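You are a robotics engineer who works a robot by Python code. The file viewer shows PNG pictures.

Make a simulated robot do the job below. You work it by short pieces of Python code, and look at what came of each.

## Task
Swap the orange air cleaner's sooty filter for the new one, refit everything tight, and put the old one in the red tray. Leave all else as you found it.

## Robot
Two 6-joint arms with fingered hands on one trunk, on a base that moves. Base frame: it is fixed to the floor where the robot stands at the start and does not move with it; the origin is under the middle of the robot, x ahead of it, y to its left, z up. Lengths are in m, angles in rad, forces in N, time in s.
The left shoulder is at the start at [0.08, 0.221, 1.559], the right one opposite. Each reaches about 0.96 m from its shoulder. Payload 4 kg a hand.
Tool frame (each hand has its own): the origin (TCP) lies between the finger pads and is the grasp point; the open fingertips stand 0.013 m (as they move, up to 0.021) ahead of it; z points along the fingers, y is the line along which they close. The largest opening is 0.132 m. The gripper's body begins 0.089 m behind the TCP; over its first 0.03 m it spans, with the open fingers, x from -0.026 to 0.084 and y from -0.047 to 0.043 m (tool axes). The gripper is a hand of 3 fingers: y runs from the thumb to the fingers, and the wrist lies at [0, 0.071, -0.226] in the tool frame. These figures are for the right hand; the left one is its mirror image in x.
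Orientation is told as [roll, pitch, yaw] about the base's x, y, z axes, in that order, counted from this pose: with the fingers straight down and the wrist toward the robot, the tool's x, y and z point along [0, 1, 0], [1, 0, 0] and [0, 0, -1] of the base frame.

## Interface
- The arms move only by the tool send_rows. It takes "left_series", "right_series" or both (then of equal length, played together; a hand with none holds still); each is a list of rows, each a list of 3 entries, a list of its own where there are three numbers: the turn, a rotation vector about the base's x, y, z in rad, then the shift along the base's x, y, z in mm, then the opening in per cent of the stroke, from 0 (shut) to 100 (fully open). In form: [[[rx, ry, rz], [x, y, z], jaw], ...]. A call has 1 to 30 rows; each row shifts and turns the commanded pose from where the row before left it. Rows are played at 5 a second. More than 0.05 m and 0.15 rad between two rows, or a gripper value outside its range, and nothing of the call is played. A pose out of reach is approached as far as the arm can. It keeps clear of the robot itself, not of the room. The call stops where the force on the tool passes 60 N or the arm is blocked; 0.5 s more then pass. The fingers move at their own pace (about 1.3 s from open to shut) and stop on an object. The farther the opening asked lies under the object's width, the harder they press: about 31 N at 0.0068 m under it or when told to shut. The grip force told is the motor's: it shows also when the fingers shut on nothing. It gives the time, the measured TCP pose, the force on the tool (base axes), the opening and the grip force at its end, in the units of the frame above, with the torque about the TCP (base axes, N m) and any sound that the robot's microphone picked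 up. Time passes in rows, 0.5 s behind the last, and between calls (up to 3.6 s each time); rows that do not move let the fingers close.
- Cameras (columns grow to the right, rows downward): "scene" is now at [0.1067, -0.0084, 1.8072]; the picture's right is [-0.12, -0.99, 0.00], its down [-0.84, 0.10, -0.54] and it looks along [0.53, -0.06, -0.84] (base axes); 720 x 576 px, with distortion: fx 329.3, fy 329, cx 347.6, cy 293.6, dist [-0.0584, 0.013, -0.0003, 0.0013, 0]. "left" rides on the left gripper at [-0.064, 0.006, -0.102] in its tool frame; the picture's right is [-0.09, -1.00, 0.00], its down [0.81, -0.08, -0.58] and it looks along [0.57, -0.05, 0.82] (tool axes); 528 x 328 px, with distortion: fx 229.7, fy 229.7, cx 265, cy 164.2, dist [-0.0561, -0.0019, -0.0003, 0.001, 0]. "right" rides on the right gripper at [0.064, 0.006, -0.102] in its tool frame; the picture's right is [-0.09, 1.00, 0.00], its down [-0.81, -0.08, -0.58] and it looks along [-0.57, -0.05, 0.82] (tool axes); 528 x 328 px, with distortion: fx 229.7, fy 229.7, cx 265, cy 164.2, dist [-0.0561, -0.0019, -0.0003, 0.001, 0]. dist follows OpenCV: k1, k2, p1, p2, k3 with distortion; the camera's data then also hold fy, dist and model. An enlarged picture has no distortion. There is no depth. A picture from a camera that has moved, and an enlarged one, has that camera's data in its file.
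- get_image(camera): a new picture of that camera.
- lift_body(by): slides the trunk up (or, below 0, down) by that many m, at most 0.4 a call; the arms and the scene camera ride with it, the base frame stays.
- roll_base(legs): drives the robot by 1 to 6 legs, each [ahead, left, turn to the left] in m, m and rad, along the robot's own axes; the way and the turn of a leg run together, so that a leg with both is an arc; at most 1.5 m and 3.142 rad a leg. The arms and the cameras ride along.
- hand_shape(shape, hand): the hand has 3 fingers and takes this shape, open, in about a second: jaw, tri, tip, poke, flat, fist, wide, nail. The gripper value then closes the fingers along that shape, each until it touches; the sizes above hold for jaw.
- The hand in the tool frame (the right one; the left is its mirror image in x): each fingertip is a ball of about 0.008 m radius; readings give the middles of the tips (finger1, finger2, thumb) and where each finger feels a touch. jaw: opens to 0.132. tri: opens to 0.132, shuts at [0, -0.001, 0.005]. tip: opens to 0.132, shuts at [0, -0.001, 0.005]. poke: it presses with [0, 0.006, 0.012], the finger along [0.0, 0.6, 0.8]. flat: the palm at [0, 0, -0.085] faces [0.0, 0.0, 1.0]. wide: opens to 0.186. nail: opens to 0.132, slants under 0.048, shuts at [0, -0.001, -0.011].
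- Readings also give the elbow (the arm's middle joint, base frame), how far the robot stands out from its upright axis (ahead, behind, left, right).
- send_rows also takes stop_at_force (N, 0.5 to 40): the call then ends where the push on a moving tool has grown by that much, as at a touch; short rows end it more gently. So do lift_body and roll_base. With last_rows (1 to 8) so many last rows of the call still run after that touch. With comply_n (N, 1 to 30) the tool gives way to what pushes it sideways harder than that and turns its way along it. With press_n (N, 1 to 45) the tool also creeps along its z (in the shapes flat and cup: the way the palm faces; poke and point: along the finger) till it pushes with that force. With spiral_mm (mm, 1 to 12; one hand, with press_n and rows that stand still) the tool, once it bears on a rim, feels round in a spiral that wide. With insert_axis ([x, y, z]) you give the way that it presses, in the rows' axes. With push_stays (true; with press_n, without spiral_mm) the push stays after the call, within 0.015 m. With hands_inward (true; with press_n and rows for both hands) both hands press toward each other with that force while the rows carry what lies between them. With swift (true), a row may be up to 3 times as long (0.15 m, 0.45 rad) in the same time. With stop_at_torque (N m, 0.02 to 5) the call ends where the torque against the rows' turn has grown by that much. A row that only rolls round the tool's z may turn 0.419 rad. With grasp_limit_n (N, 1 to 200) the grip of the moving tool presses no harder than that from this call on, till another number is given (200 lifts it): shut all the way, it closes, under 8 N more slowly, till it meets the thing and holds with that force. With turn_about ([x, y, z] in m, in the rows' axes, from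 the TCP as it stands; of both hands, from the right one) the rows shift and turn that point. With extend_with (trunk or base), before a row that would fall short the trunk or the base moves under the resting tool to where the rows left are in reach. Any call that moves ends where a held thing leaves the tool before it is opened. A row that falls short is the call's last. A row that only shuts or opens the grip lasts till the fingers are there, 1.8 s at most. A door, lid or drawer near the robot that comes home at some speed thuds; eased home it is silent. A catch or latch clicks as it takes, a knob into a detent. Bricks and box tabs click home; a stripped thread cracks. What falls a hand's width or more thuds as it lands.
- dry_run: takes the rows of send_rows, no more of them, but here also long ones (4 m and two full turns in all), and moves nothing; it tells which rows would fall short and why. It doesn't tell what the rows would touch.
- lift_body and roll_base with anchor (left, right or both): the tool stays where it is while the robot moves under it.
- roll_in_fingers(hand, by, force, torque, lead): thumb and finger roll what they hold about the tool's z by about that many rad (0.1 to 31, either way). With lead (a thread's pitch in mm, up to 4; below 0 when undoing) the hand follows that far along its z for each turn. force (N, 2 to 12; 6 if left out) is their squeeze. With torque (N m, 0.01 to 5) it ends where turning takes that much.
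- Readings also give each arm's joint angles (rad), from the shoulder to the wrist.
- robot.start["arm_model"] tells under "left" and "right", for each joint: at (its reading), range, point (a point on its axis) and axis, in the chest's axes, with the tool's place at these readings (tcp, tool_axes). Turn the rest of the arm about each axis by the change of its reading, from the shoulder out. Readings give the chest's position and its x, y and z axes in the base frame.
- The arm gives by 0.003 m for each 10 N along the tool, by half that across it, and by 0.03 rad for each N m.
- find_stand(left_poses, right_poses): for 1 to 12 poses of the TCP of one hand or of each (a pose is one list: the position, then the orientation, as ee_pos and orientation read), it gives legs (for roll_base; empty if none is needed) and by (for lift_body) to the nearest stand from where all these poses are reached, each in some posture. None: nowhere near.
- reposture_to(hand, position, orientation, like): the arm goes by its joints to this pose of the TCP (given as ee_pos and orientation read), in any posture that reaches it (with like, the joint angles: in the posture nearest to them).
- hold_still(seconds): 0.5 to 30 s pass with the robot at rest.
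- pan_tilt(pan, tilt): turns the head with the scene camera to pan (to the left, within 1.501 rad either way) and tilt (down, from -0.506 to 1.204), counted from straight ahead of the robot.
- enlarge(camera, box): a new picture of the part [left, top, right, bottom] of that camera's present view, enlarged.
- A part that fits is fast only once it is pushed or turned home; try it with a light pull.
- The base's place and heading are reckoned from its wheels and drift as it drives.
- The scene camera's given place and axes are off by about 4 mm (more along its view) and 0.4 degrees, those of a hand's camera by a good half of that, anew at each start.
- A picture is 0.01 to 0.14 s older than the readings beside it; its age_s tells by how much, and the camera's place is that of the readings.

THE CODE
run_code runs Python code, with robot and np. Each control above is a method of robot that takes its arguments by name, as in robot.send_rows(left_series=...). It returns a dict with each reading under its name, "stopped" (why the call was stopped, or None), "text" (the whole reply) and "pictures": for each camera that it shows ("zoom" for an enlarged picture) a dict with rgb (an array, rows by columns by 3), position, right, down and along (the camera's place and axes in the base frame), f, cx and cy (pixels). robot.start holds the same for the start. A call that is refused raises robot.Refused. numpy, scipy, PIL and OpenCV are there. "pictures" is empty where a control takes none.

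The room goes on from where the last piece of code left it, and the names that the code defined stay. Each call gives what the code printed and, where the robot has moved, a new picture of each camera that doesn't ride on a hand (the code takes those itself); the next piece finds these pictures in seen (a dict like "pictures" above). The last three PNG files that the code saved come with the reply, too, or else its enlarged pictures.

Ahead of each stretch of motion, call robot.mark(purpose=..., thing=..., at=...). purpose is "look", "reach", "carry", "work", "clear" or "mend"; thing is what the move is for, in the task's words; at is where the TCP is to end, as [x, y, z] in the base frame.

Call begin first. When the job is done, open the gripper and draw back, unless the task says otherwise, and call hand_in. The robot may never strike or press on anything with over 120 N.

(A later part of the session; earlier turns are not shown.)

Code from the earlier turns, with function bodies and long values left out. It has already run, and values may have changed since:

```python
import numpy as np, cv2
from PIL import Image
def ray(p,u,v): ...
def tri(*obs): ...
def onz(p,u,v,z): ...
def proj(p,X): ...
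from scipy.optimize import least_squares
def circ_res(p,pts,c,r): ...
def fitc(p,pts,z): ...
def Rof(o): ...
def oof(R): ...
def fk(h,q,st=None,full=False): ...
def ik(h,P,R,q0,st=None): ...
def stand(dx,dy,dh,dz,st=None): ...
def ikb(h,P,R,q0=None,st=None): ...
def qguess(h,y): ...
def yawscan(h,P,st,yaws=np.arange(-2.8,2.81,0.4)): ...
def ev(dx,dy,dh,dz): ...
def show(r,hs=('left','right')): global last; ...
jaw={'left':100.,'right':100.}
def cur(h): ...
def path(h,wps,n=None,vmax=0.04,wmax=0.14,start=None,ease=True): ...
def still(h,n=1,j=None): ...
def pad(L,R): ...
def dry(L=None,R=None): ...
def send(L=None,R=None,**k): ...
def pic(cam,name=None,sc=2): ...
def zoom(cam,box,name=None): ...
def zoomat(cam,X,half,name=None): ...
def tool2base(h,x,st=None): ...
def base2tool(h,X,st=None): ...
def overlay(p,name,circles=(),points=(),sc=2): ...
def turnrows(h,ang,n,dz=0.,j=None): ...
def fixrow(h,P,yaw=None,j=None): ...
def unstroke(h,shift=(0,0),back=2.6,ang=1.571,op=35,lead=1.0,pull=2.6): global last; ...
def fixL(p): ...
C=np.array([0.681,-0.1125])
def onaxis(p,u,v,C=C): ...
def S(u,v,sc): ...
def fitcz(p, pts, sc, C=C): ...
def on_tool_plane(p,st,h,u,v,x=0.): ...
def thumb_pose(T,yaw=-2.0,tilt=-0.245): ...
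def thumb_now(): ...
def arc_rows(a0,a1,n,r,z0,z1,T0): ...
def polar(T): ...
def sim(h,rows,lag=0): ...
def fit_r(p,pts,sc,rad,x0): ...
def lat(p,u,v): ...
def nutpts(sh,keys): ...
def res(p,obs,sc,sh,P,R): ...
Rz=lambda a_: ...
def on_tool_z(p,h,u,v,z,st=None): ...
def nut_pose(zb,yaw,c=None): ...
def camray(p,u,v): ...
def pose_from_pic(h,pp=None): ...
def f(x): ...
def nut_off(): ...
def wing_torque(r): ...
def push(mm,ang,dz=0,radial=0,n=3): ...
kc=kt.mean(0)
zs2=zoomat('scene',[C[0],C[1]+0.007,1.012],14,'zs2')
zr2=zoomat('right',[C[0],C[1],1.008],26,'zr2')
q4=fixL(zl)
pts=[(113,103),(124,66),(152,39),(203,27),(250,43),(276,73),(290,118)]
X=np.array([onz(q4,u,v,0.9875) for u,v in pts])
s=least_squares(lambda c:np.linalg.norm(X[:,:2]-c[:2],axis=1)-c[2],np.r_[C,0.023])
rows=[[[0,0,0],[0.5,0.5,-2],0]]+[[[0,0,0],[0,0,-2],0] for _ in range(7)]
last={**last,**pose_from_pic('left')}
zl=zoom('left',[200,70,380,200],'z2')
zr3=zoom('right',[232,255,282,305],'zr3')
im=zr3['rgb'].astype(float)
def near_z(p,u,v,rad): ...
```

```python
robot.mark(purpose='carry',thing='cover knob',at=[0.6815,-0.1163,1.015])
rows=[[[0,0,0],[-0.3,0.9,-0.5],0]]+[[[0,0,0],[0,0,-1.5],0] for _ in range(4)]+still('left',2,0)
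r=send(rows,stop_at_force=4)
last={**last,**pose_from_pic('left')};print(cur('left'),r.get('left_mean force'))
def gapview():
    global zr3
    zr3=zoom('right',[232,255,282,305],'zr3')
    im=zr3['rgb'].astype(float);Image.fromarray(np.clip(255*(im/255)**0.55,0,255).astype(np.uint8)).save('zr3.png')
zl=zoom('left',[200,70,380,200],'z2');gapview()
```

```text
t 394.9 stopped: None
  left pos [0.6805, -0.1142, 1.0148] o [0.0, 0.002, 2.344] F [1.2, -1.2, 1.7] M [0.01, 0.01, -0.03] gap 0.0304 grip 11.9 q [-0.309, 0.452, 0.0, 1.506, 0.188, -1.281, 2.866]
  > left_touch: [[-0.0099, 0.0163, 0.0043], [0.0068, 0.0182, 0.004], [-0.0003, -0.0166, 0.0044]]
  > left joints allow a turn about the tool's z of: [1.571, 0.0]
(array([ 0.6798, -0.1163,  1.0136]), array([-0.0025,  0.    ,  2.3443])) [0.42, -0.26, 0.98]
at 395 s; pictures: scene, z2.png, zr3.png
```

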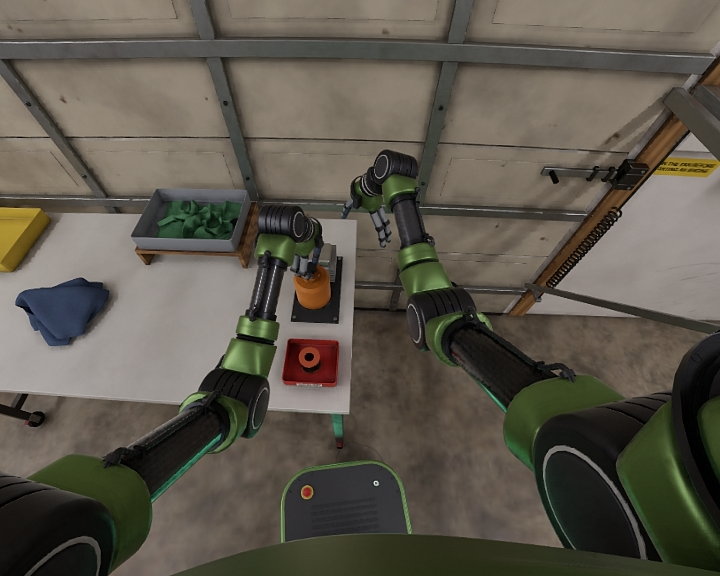

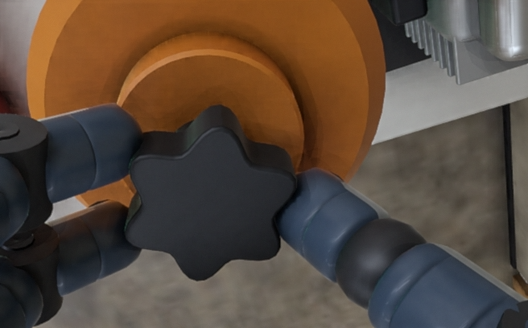

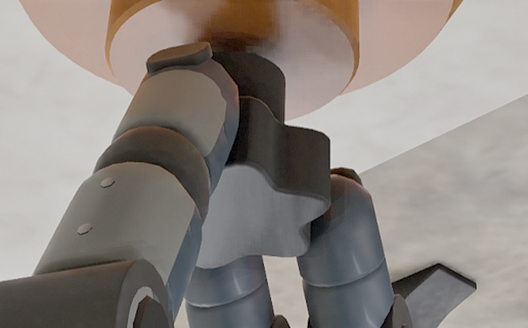

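```python
print('hub bottom',near_z(zr3,235,51,0.0103))
rows=turnrows('left',-1.571,4,j=0)+still('left',2,0)
d=dry(rows)
robot.mark(purpose='work',thing='cover knob',at=[0.6803,-0.115,1.013])
r=send(rows,press_n=2.5,stop_at_torque=0.2)
last={**last,**pose_from_pic('left')};print(cur('left'),r.get('left_mean force'),r['left_fingertips'])
zl=zoom('left',[200,70,380,200],'z2');gapview()
```

```text
hub bottom 0.9930754900900206
DRY 6 every row is in reach
left fingertips at the last pose, as now bent (base frame): [[0.706, -0.106, 1.01], [0.688, -0.09, 1.01], [0.665, -0.129, 1.01]]
t 396.5 stopped: None
  left pos [0.6801, -0.1135, 1.0141] o [0.002, 0.006, 0.776] F [-1.5, 2.3, 1.6] M [0.04, -0.01, 0.04] gap 0.029 grip 11.7 q [-0.229, 0.719, 0.0, 1.051, 0.709, -1.957, 1.419]
  > left_touch: [[-0.0096, 0.018, 0.0048], [0.008, 0.0176, 0.0049], [-0.0007, -0.016, 0.0042]]
  > left joints allow a turn about the tool's z of: [0.0, -1.571]
(array([ 0.68  , -0.1133,  1.0138]), array([0.003 , 0.0024, 0.7747])) [-3.13, 2.22, 3.4] [[-0.0129, 0.0224, 0.005], [0.0114, 0.0219, 0.0052], [-0.0003, -0.022, 0.0044]]
at 397 s; pictures: scene, z2.png, zr3.png
```

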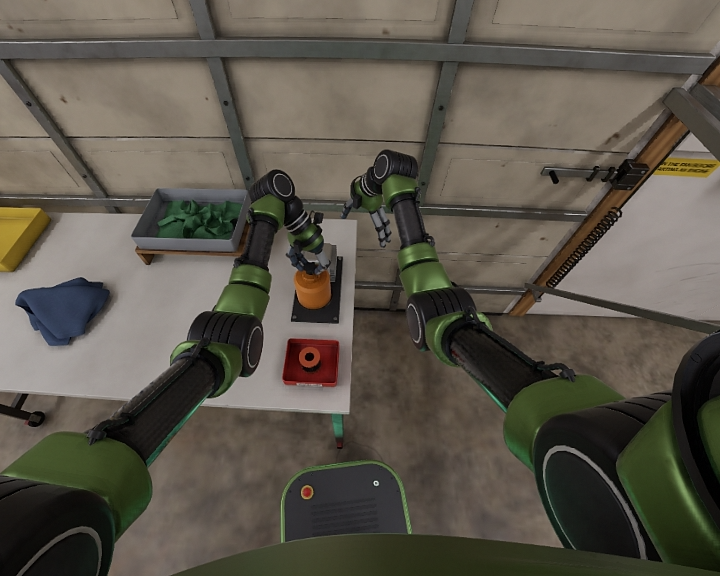

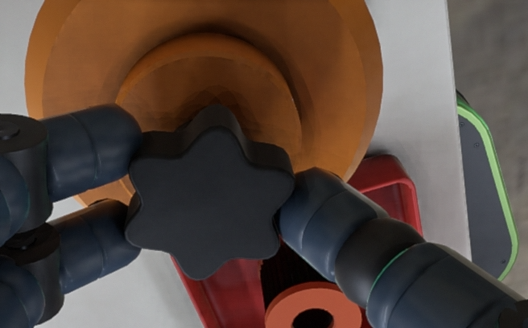

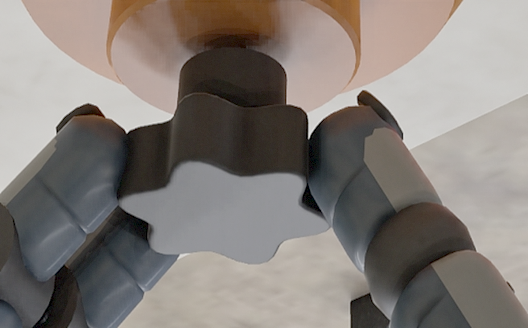

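```python
def hubz():
    global zr3
    zr3=zoom('right',[232,255,282,305],'zr3')
    im=zr3['rgb'].astype(float);Image.fromarray(np.clip(255*(im/255)**0.55,0,255).astype(np.uint8)).save('zr3.png')
    g=im.mean(2)[:,222:246].mean(1);return g
print('hub bottom',near_z(zr3,235,46.5,0.0103))
def dostroke(h='left',shift=(0,0,0),ang=1.571,op=35,**kw):
    rows=[[[0,0,0],list(shift),op]]+turnrows(h,ang,4,j=op)+still(h,1,0)+turnrows(h,-ang,4,-ang/6.283,j=0)+still(h,2,0)
    r=robot.send_rows(**{h+'_series':rows},**kw);jaw[h]=0
    global last;last={**last,**{k:v for k,v in r.items() if k!='pictures'}}
    print(r['time_s'],r['stopped'],r[h+'_ee_pos'],r[h+'_orientation'],'F',r.get(h+'_mean force'),'M',r[h+'_moment'],'gap',r[h+'_finger_gap'],r[h+'_fingertips'],[l for l in r['text'].split('\n') if 'sound' in l or 'hear' in l])
    return r
robot.mark(purpose='work',thing='cover knob',at=[0.680,-0.113,1.0135])
r=dostroke(shift=(-0.4,0.4,0),press_n=2.5,stop_at_torque=0.2)
g=hubz();print(g[30:56].round(0))
zl=zoom('left',[200,70,380,200],'z2')
```

```text
hub bottom 0.9926250936662353
401.6 None [0.6792, -0.1109, 1.0127] [-0.002, 0.007, 0.772] F [0.31, 3.32, 3.1] M [0.05, -0.05, 0.06] gap 0.0297 [[-0.0118, 0.0208, 0.0042], [0.0119, 0.0191, 0.0054], [-0.0001, -0.0254, 0.0032]] []
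[18. 18. 17. 13.  9.  7.  6.  5.  5.  5.  5.  5.  5.  4.  4.  5.  7. 10.
 10. 10. 10. 10. 11. 11. 11. 11.]
at 402 s; pictures: scene, zr3.png, z2.png
```

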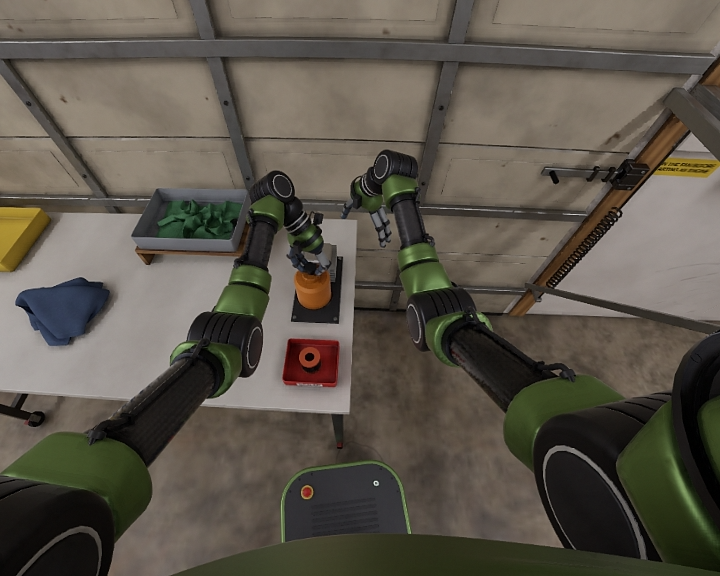

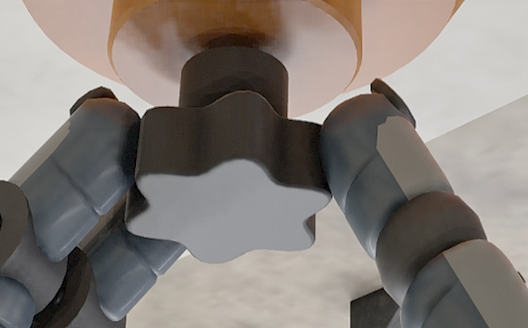

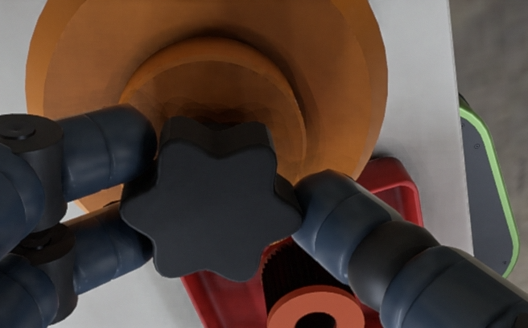

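```python
def gapm(save=True):
    zz=zoom('right',[230,247,284,281])
    im=zz['rgb'].astype(float)
    if save: Image.fromarray(np.clip(255*(im/255)**0.5,0,255).astype(np.uint8)).resize((1056,656),Image.BICUBIC).save('gap.png')
    return zz
zz=gapm();print(zz['rgb'].shape)
g=zz['rgb'].astype(float).mean(2)[:,228:250].mean(1);print(g[:140].round(0))
```

```text
(328, 528, 3)
[40. 40. 39. 40. 39. 39. 39. 39. 39. 40. 39. 39. 39. 39. 39. 40. 40. 39.
 40. 40. 40. 40. 40. 40. 40. 40. 40. 40. 40. 40. 40. 41. 41. 41. 41. 41.
 41. 41. 42. 42. 42. 42. 42. 43. 44. 42. 40. 40. 40. 40. 41. 42. 42. 42.
 42. 42. 43. 41. 37. 32. 31. 32. 33. 34. 35. 34. 33. 34. 33. 33. 33. 33.
 32. 31. 31. 30. 30. 30. 30. 30. 30. 30. 30. 30. 30. 30. 30. 29. 29. 29.
 29. 28. 27. 27. 27. 26. 26. 26. 26. 25. 25. 24. 24. 23. 23. 22. 22. 22.
 22. 21. 20. 21. 21. 20. 20. 20. 19. 19. 19. 19. 18. 18. 18. 18. 17. 16.
 15. 13. 10.  9.  9.  8.  6.  6.  5.  5.  5.  4.  4.  4.]
at 402 s; pictures: gap.png
```

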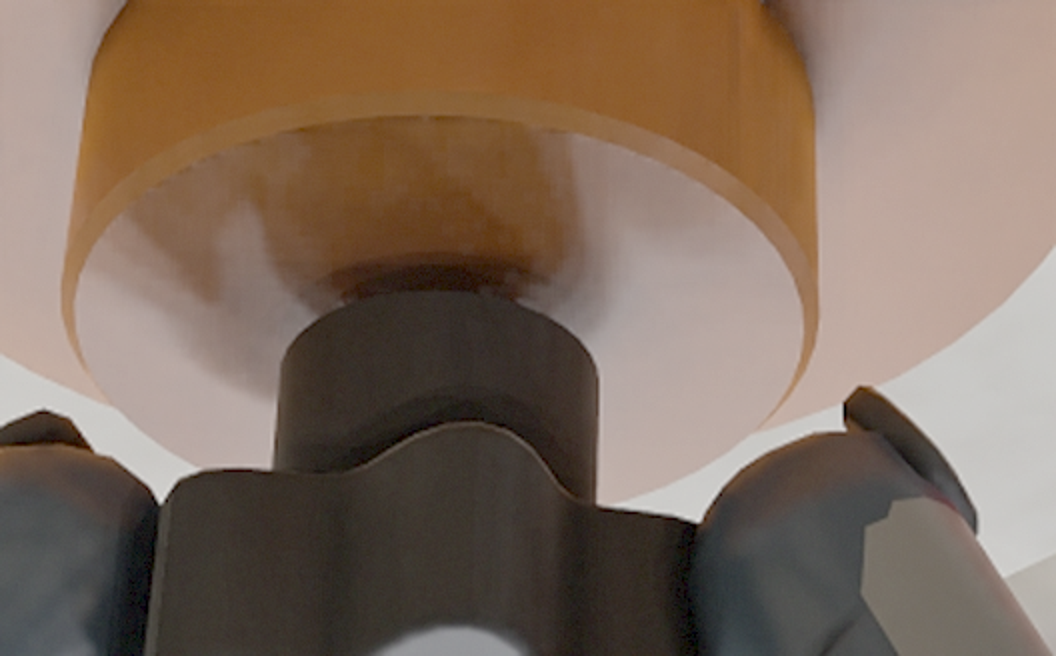

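```python
def gapm(save=True):
    zz=zoom('right',[230,247,284,281])
    im=zz['rgb'].astype(float)
    if save: Image.fromarray(np.clip(255*(im/255)**0.5,0,255).astype(np.uint8)).resize((1056,656),Image.BICUBIC).save('gap.png')
    from scipy.ndimage import gaussian_filter1d as gf
    g=im.mean(2)[:,205:235].mean(1);d=gf(g,1.0,order=1)
    def pk(a,lo,hi):
        i=lo+int(np.argmax(a[lo:hi]));y0,y1,y2=a[i-1:i+2];return i+0.5*(y0-y2)/(y0-2*y1+y2)
    v1=pk(-d,45,72)
    gg=im[:,205:235,1].mean(1);dg=gf(np.log(gg+2),1.0,order=1)
    v2=pk(dg,90,160)
    zb=near_z(zz,220,v1,0.0228);zh=near_z(zz,220,v2,0.0098)
    print('v',round(v1,1),round(v2,1),'boss',round(zb,4),'hub',round(zh,4),'gap mm',round((zh-zb)*1000,2))
    return (zh-zb)*1000
gapm()
robot.mark(purpose='work',thing='cover knob',at=[0.680,-0.113,1.0125])
r=dostroke(shift=(0,0.8,0),press_n=2.5,stop_at_torque=0.2);gapm()
if not r['stopped']:
    r=dostroke(press_n=2.5,stop_at_torque=0.2);gapm()
```

```text
v 57.2 145.0 boss 0.9888 hub 0.9922 gap mm 3.45
406.6 None [0.6794, -0.1128, 1.0101] [-0.001, 0.0, 0.776] F [0.37, 0.0, 3.04] M [0.06, -0.07, 0.04] gap 0.0302 [[-0.0117, 0.022, 0.0052], [0.0117, 0.0221, 0.0043], [-0.0003, -0.023, 0.0035]] []
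v 60.2 146.0 boss 0.9888 hub 0.992 gap mm 3.22
411.5 None [0.6794, -0.1111, 1.0085] [0.0, 0.001, 0.781] F [1.38, 1.55, 3.24] M [0.0, -0.03, 0.02] gap 0.0286 [[-0.0117, 0.0189, 0.0045], [0.0123, 0.0173, 0.005], [-0.0007, -0.0263, 0.0032]] []
v 62.1 145.6 boss 0.9889 hub 0.9918 gap mm 2.91
at 412 s; pictures: scene, gap.png
```

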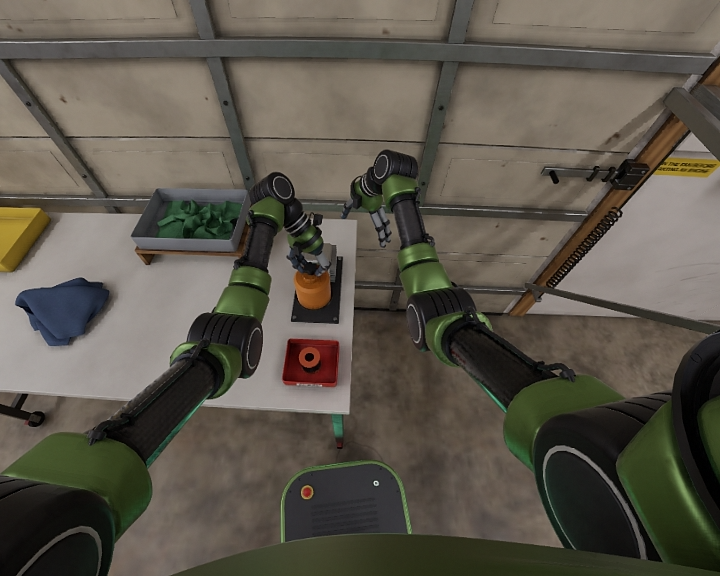

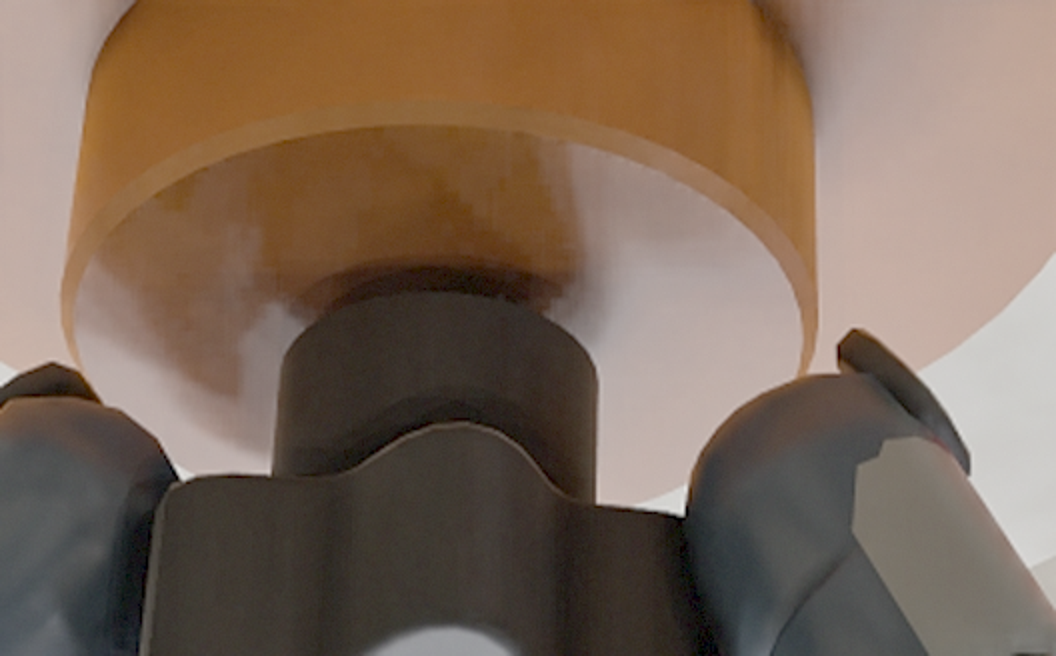

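```python
def strokes(n,h='left',shift=(0,0,0),ang=1.571,op=35,**kw):
    rows=[]
    for i in range(n):
        b=turnrows(h,ang,4,j=op)
        rows+=[[[0,0,0],list(shift) if i==0 else [0,0,0],op]]+b+still(h,1,0)+turnrows(h,-ang,4,-ang/6.283,j=0)
    r=robot.send_rows(**{h+'_series':rows},**kw);jaw[h]=0
    global last;last={**last,**{k:v for k,v in r.items() if k!='pictures'}}
    print(r['time_s'],r['stopped'],r[h+'_ee_pos'],r[h+'_orientation'],'F',r[h+'_wrist_force'],'M',r[h+'_moment'],'gap',r[h+'_finger_gap'],r[h+'_fingertips'],[l for l in r['text'].split('\n') if 'sound' in l or 'hear' in l])
    return r
robot.mark(purpose='work',thing='cover knob',at=[0.680,-0.112,1.0115])
r=strokes(3,shift=(0.3,0.3,4.5),stop_at_torque=0.2);gapm()
print(pose_from_pic('left'))
```

```text
423.3 None [0.6804, -0.1108, 1.0107] [-0.002, 0.005, 0.772] F [2.9, 2.4, 0.3] M [0.03, -0.06, 0.06] gap 0.0285 [[-0.0124, 0.0197, 0.0063], [0.0123, 0.0173, 0.005], [0.0003, -0.0264, 0.004]] []
v 58.4 136.9 boss 0.9888 hub 0.991 gap mm 2.23
{'left_ee_pos': [0.68024, -0.11222, 1.01076], 'left_orientation': [0.0007, 0.0019, 0.7701]}
at 423 s; pictures: scene, gap.png
```

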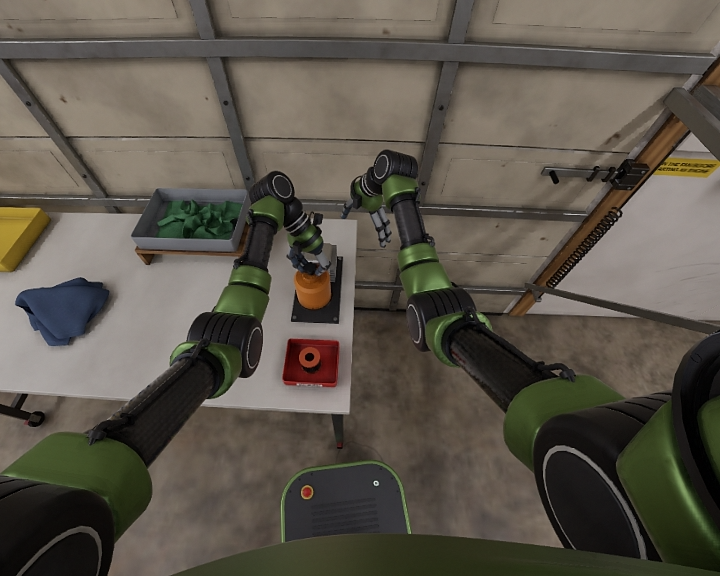

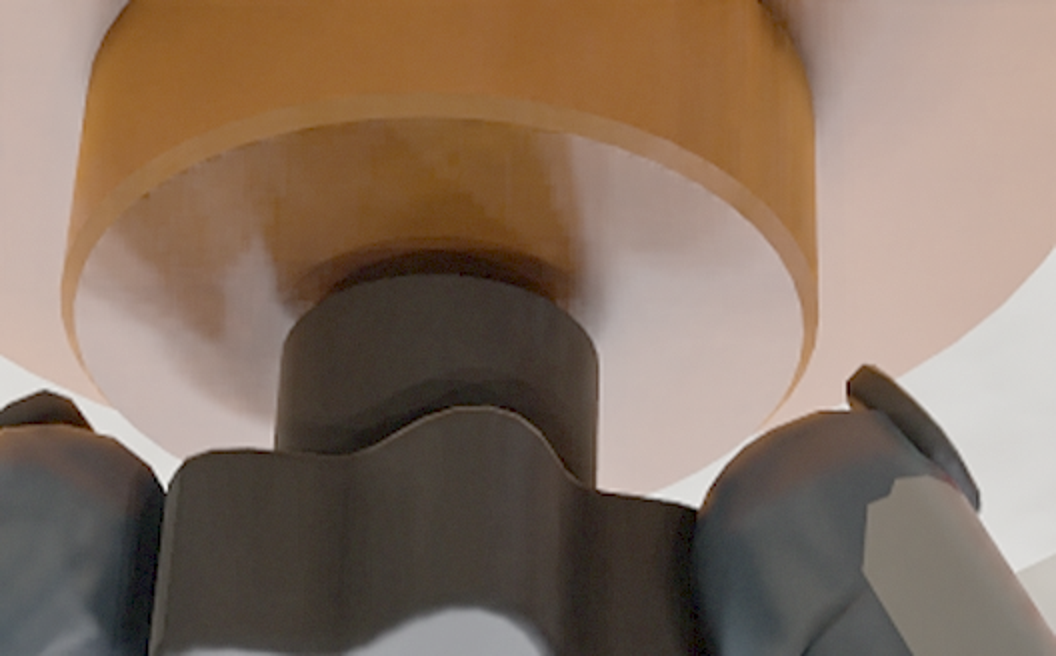

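```python
robot.mark(purpose='work',thing='cover knob',at=[0.680,-0.112,1.010])
r=strokes(3,shift=(0.3,0.3,1.0),stop_at_torque=0.2);g=gapm()
if not r['stopped'] and g>0.9:
    r=strokes(3,stop_at_torque=0.2);g=gapm()
print(pose_from_pic('left'))
```

```text
435.1 None [0.6819, -0.1125, 1.0112] [-0.002, 0.003, 0.768] F [4.5, -1.1, -0.3] M [0.04, -0.09, 0.05] gap 0.0302 [[-0.0122, 0.0187, 0.0055], [0.0115, 0.0185, 0.0051], [-0.0002, -0.0258, 0.0037]] []
v 63.3 137.1 boss 0.9889 hub 0.9905 gap mm 1.63
449.0 None [0.681, -0.1125, 1.0096] [-0.005, 0.004, 0.778] F [5.3, -3.8, 2.9] M [0.05, -0.05, 0.0] gap 0.0284 [[-0.012, 0.0209, 0.0048], [0.0114, 0.0196, 0.0041], [0.0, -0.0238, 0.0032]] []
v 65.0 134.3 boss 0.9889 hub 0.99 gap mm 1.04
{'left_ee_pos': [0.68244, -0.11291, 1.00938], 'left_orientation': [-0.0066, 0.0002, 0.7738]}
at 449 s; pictures: scene, gap.png
```

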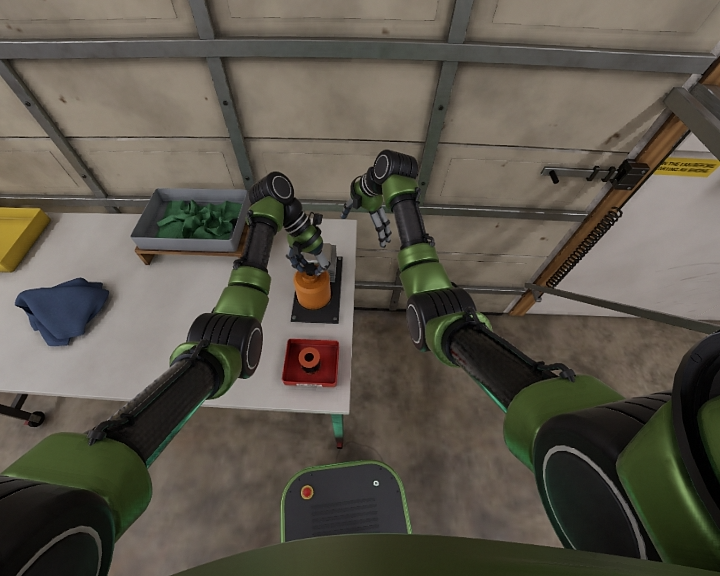

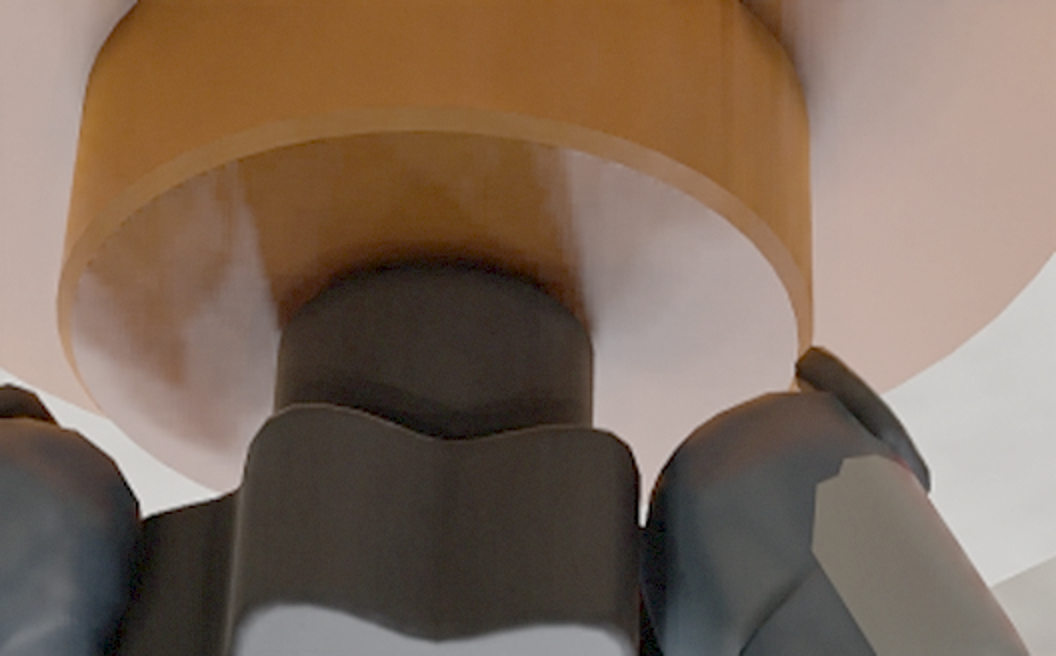

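```python
robot.mark(purpose='work',thing='cover knob',at=[0.681,-0.1125,1.0095])
sh=(0.7,-0.4,0.6)
for i in range(4):
    r=strokes(1,shift=sh,stop_at_torque=0.2);g=gapm();sh=(0,0,0)
    if r['stopped'] or abs(r['left_moment'][2])>0.12: break
print(pose_from_pic('left'))
zl=zoom('left',[200,70,380,200],'z2')
```

```text
452.5 None [0.6822, -0.1111, 1.0096] [0.001, 0.003, 0.781] F [3.5, 2.1, 0.0] M [0.06, -0.09, 0.03] gap 0.0278 [[-0.0124, 0.0191, 0.0053], [0.0117, 0.0166, 0.0045], [-0.0003, -0.0261, 0.0044]] []
v 61.8 128.7 boss 0.9888 hub 0.9895 gap mm 0.65
457.3 None [0.6807, -0.1132, 1.01] [0.001, 0.005, 0.77] F [5.2, -0.5, -0.2] M [0.01, -0.05, 0.01] gap 0.029 [[-0.0124, 0.0191, 0.0053], [0.0122, 0.0185, 0.0047], [-0.0003, -0.0261, 0.0044]] []
v 62.3 129.3 boss 0.9898 hub 0.9905 gap mm 0.67
462.1 None [0.6806, -0.1135, 1.0096] [-0.002, 0.005, 0.775] F [1.5, -2.7, 0.5] M [0.0, -0.06, 0.02] gap 0.0291 [[-0.0117, 0.0199, 0.0047], [0.0122, 0.0212, 0.0052], [0.0006, -0.0241, 0.0039]] []
v 66.0 132.1 boss 0.99 hub 0.9906 gap mm 0.57
467.0 None [0.6814, -0.1125, 1.0099] [-0.006, 0.007, 0.775] F [5.6, -1.5, -0.2] M [0.08, -0.06, 0.05] gap 0.0293 [[-0.0121, 0.0184, 0.0052], [0.0122, 0.0197, 0.0052], [-0.0003, -0.0247, 0.0027]] []
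v 65.1 134.3 boss 0.9898 hub 0.9908 gap mm 0.98
{'left_ee_pos': [0.6823, -0.11463, 1.00842], 'left_orientation': [-0.0066, 0.0067, 0.7728]}
at 467 s; pictures: scene, gap.png, z2.png
```

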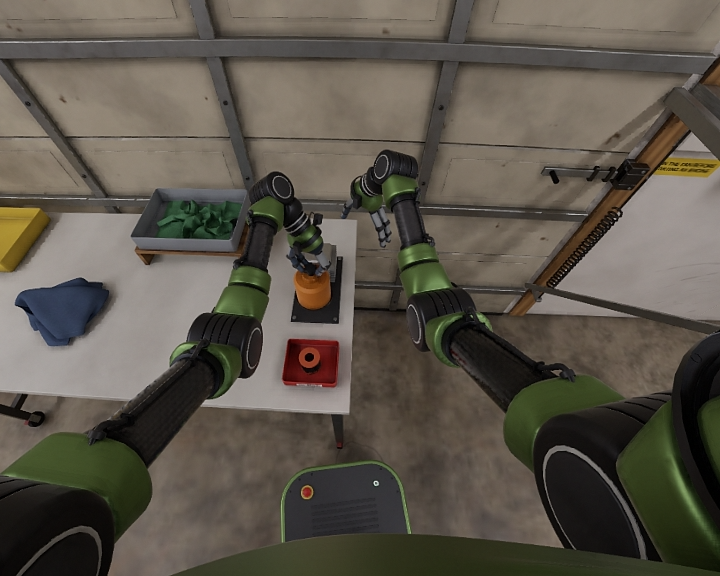

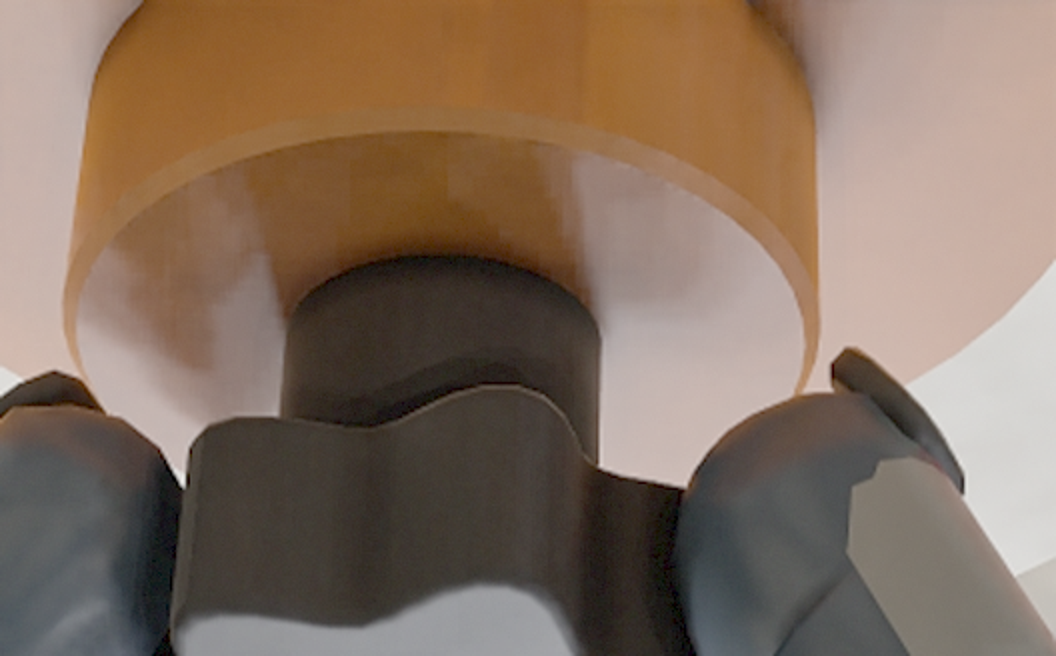

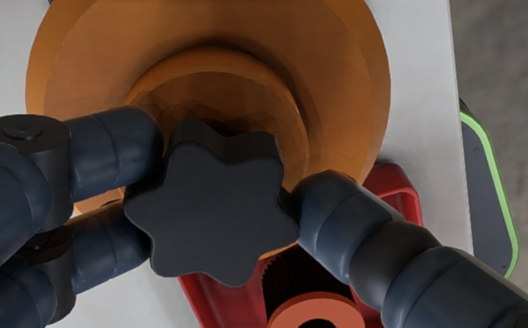

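```python
robot.mark(purpose='work',thing='cover knob',at=[0.682,-0.113,1.0095])
h='left'
rows=[[[0,0,0],[0.6,-0.2,0.5],35]]+turnrows(h,1.571,4,j=35)+still(h,1,0)+turnrows(h,-1.571,7,-0.25,j=0)+still(h,2,0)
r=send(rows,stop_at_torque=0.2,grasp_limit_n=20)
print(r['left_fingertips'],r.get('left_mean force'));gapm()
zl=zoom('left',[200,70,380,200],'z2')
```

```text
t 472.6 stopped: stopped in row 14 (left hand): the torque grew by the amount asked; the commanded pose is now the measured one
  left pos [0.6813, -0.1132, 1.0095] o [-0.005, -0.004, 1.018] F [3.4, -4.4, 0.7] M [-0.02, 0.03, -0.3] gap 0.029 grip 20.1 q [-0.223, 0.658, 0.0, 1.148, 0.716, -1.826, 1.62]
  > left_touch: [[-0.0103, 0.016, 0.0053], [0.0081, 0.0169, 0.0054], [-0.0011, -0.0168, 0.004]]
  > left joints allow a turn about the tool's z of: [0.349, -1.396]
  > stopped in row 14 (left hand): the torque grew by the amount asked; the commanded pose is now the measured one
[[-0.0125, 0.0208, 0.0058], [0.0121, 0.0221, 0.0046], [-0.0003, -0.0228, 0.0041]] None
v 58.9 129.9 boss 0.9889 hub 0.9901 gap mm 1.24
at 473 s; pictures: scene, gap.png, z2.png
```

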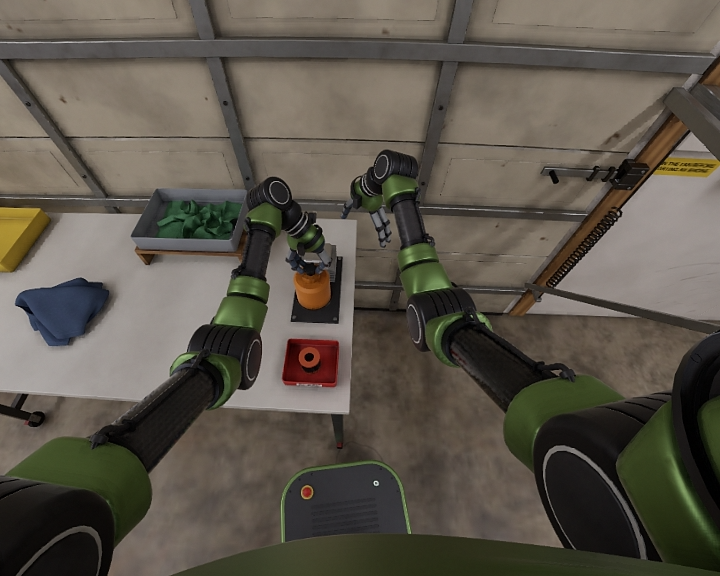

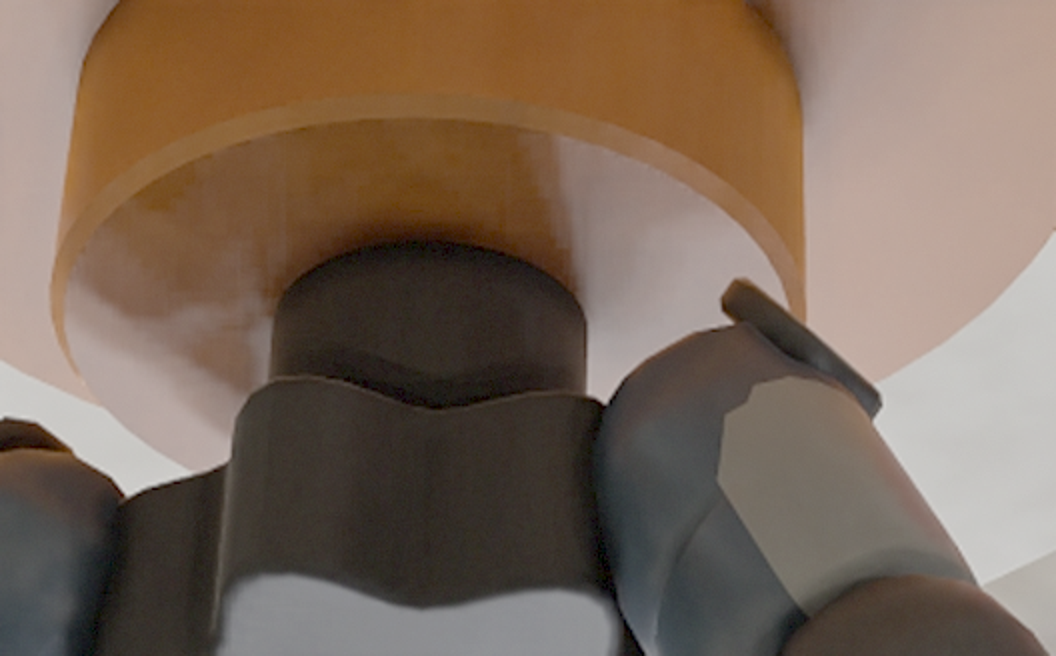

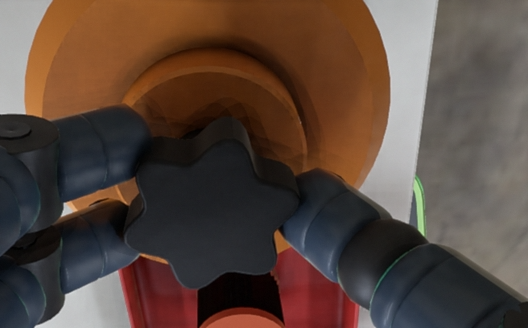

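```python
robot.mark(purpose='work',thing='cover knob',at=[0.682,-0.1135,1.0095])
rows=turnrows('left',-0.2,5,0,j=0)+still('left',2,0)
rows[0][1]=[0.3,-0.4,0]
r=send(rows,stop_at_torque=0.62)
print(r['left_fingertips'],r.get('left_mean force'));gapm()
zl=zoom('left',[200,70,380,200],'z2')
```

```text
t 474.5 stopped: None
  left pos [0.6817, -0.1131, 1.0094] o [-0.004, -0.002, 0.837] F [1.0, -3.3, -0.4] M [-0.01, 0.0, 0.38] gap 0.029 grip 19.9 q [-0.227, 0.702, 0.0, 1.07, 0.709, -1.913, 1.461]
  > left_touch: [[-0.0089, 0.0177, 0.0052], [0.0095, 0.0159, 0.005], [-0.0001, -0.0163, 0.0041]]
  > left joints allow a turn about the tool's z of: [0.175, -1.571]
[[-0.0125, 0.0208, 0.0058], [0.0122, 0.0207, 0.0054], [-0.0003, -0.0228, 0.0041]] [0.46, -2.57, -0.08]
v 62.2 132.1 boss 0.9887 hub 0.9899 gap mm 1.11
at 475 s; pictures: scene, gap.png, z2.png
```

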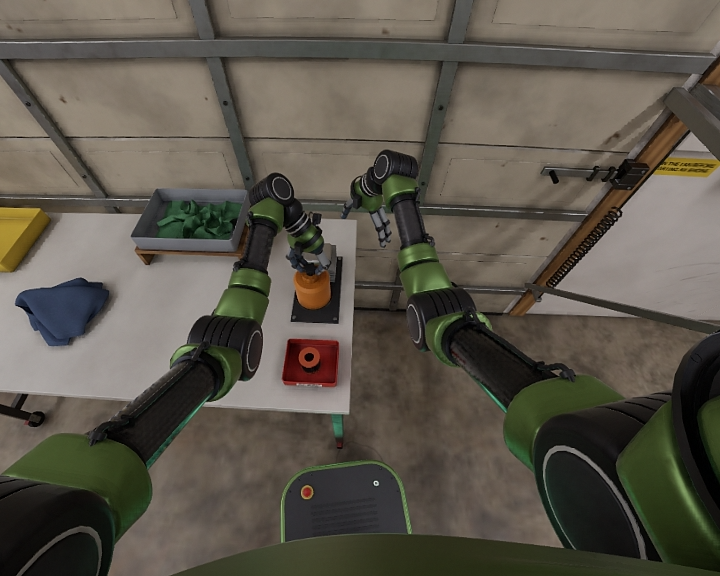

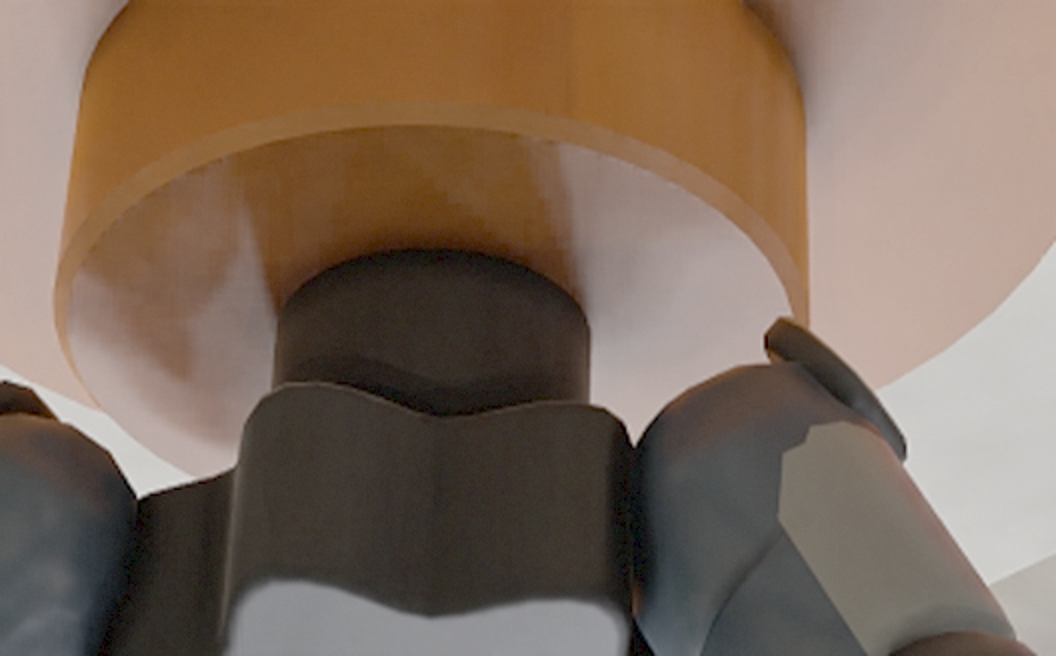

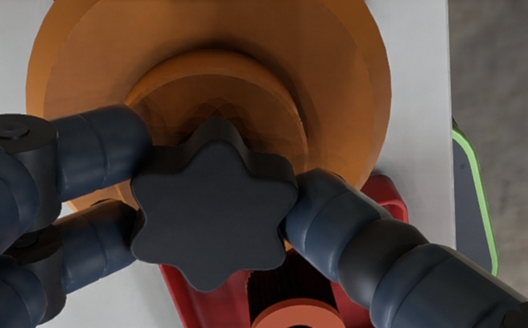

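```python
rows=turnrows('left',-0.06,3,0,j=0)+still('left',2,0)
r=send(rows,stop_at_torque=0.13)
print(r['left_fingertips'],r.get('left_mean force'));gapm()
zl=zoom('left',[200,70,380,200],'z2')
```

```text
t 475.6 stopped: None
  left pos [0.6812, -0.1139, 1.0085] o [-0.004, -0.004, 0.784] F [1.5, -2.2, 0.6] M [0.02, -0.02, 0.44] gap 0.029 grip 19.9 q [-0.23, 0.714, 0.0, 1.045, 0.698, -1.939, 1.412]
  > left_touch: [[-0.0077, 0.018, 0.0048], [0.01, 0.016, 0.0045], [-0.0007, -0.017, 0.003]]
  > left joints allow a turn about the tool's z of: [0.175, -1.571]
[[-0.0125, 0.0208, 0.0058], [0.0122, 0.0207, 0.0054], [0.0003, -0.0232, 0.0028]] [1.09, -2.52, 0.16]
v 63.8 132.1 boss 0.9888 hub 0.9897 gap mm 0.91
at 476 s; pictures: scene, gap.png, z2.png
```

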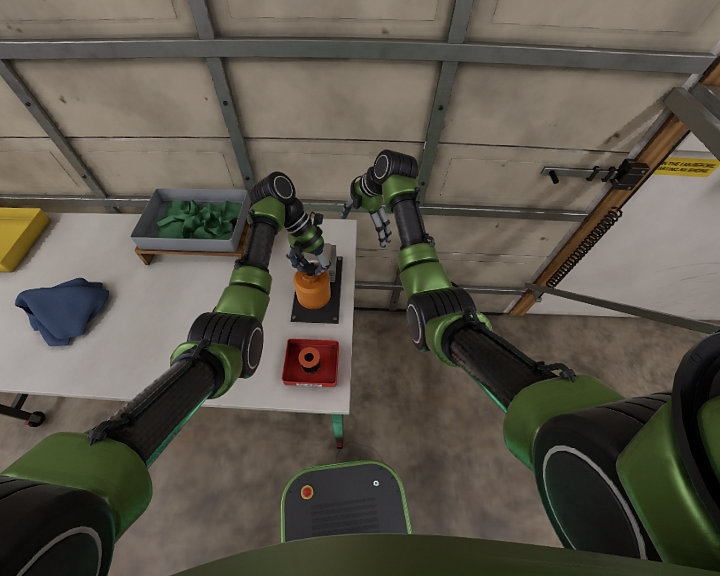

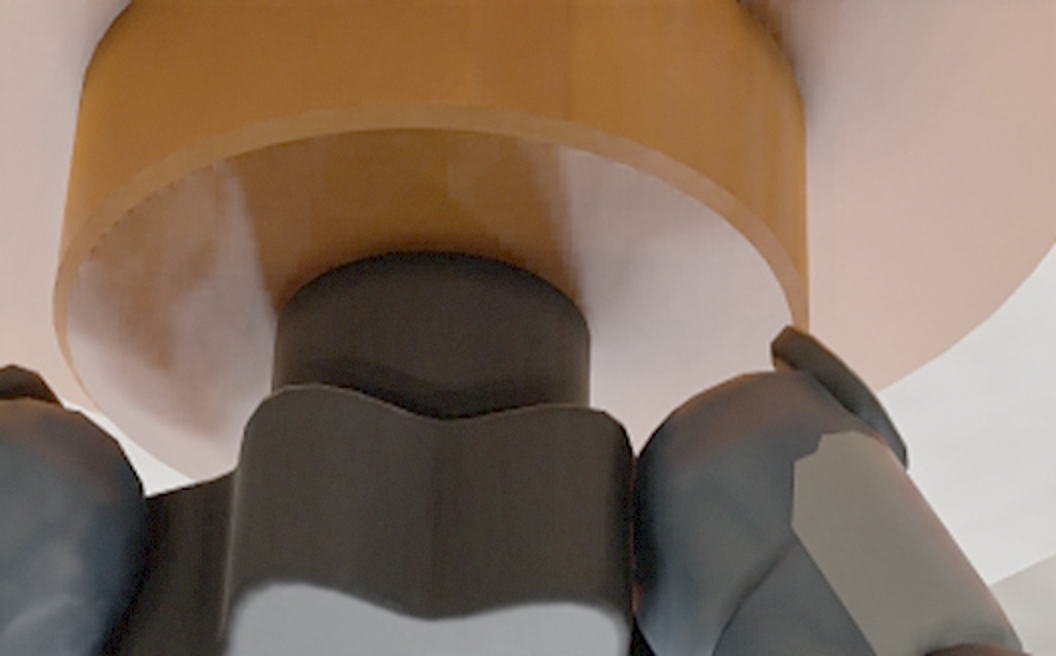

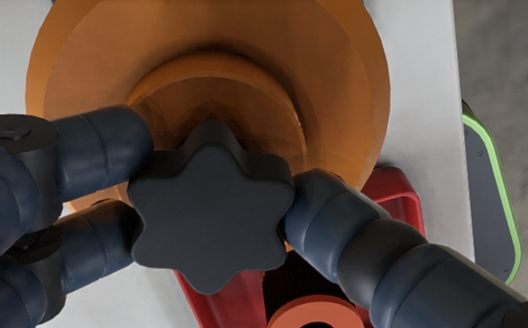

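```python
last={**last,**pose_from_pic('left')}
p,o=cur('left')
jaw['left']=42
T=np.array([0.57,0.08,1.12])
rows=still('left',1,42)+path('left',[((p[0]-0.002,p[1]+0.002,1.05),0.80,55),((0.645,-0.05,1.10),0.85,85),(T,0.9,100)],vmax=0.038)
jaw['left']=0
d=dry(rows)
if 'every row is in reach' in d['text']:
    robot.mark(purpose='clear',thing='cover knob',at=T.tolist())
    r=send(rows)
    zs2=zoomat('scene',[0.62,-0.08,0.88],80,'zs2')
    zr2=zoom('right',[190,165,390,300],'zr2')
    ps=pic('scene','s')
```

```text
DRY 9 left hand would fall short: row 3, 4, 5, 6, 7, 8, 9 (row 3: joint 5 at its end (1 is at the shoulder); short by 0.025 m and 0.017 rad; no clear posture reaches the last pose from here; it does with the base 0.318 m ahead and 0.318 to the left; with extend_with the robot looks for a place from which the rows are in reach)
left fingertips at the last pose, as now bent (base frame): [[0.591, 0.091, 1.117], [0.572, 0.106, 1.116], [0.554, 0.064, 1.119]]
at 476 s; pictures: scene
```

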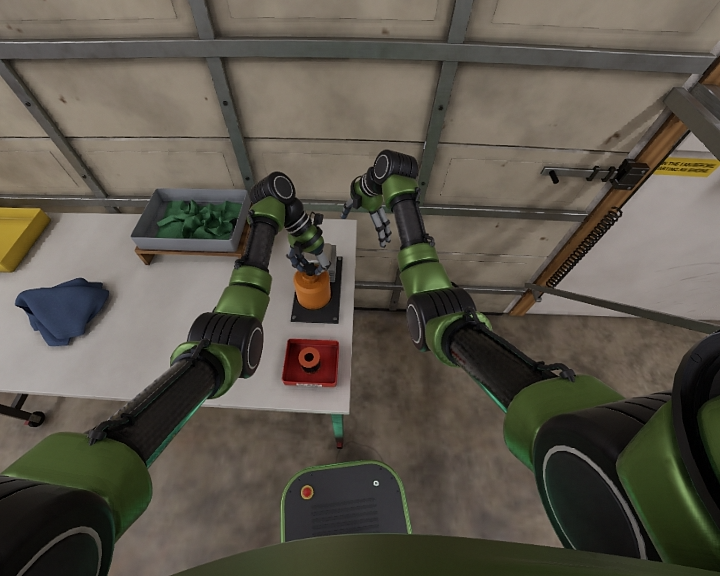

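```python
ok=False
for T,y1,y2,y3 in [((0.60,0.08,1.08),1.0,1.4,1.9),((0.60,0.08,1.08),1.1,1.55,2.0),((0.61,0.08,1.06),1.2,1.65,2.05)]:
    jaw['left']=44
    rows=still('left',1,44)+path('left',[((p[0]-0.001,p[1]+0.001,1.042),y1,52),((0.66,-0.055,1.075),y2,80),(T,y3,100)],vmax=0.038)
    jaw['left']=0
    d=dry(rows)
    if 'every row is in reach' in d['text']: ok=True;break
if ok:
    robot.mark(purpose='clear',thing='cover knob',at=list(T))
    r=send(rows)
    zs2=zoomat('scene',[0.62,-0.08,0.88],80,'zs2')
    zr2=zoom('right',[190,165,390,300],'zr2')
    ps=pic('scene','s')
```

```text
DRY 10 every row is in reach
left fingertips at the last pose, as now bent (base frame): [[0.603, 0.106, 1.077], [0.58, 0.098, 1.077], [0.606, 0.06, 1.079]]
t 479.4 stopped: None
  left pos [0.5995, 0.0843, 1.0826] o [-0.003, 0.001, 1.883] F [0.1, -0.3, -0.6] M [-0.01, 0.01, -0.02] gap 0.132 grip 0.1 q [0.096, 0.248, 0.0, 2.039, 0.665, -1.876, 2.328]
  > left joints allow a turn about the tool's z of: [0.175, -0.698]
at 479 s; pictures: scene, zs2.png, zr2.png, s.png
```

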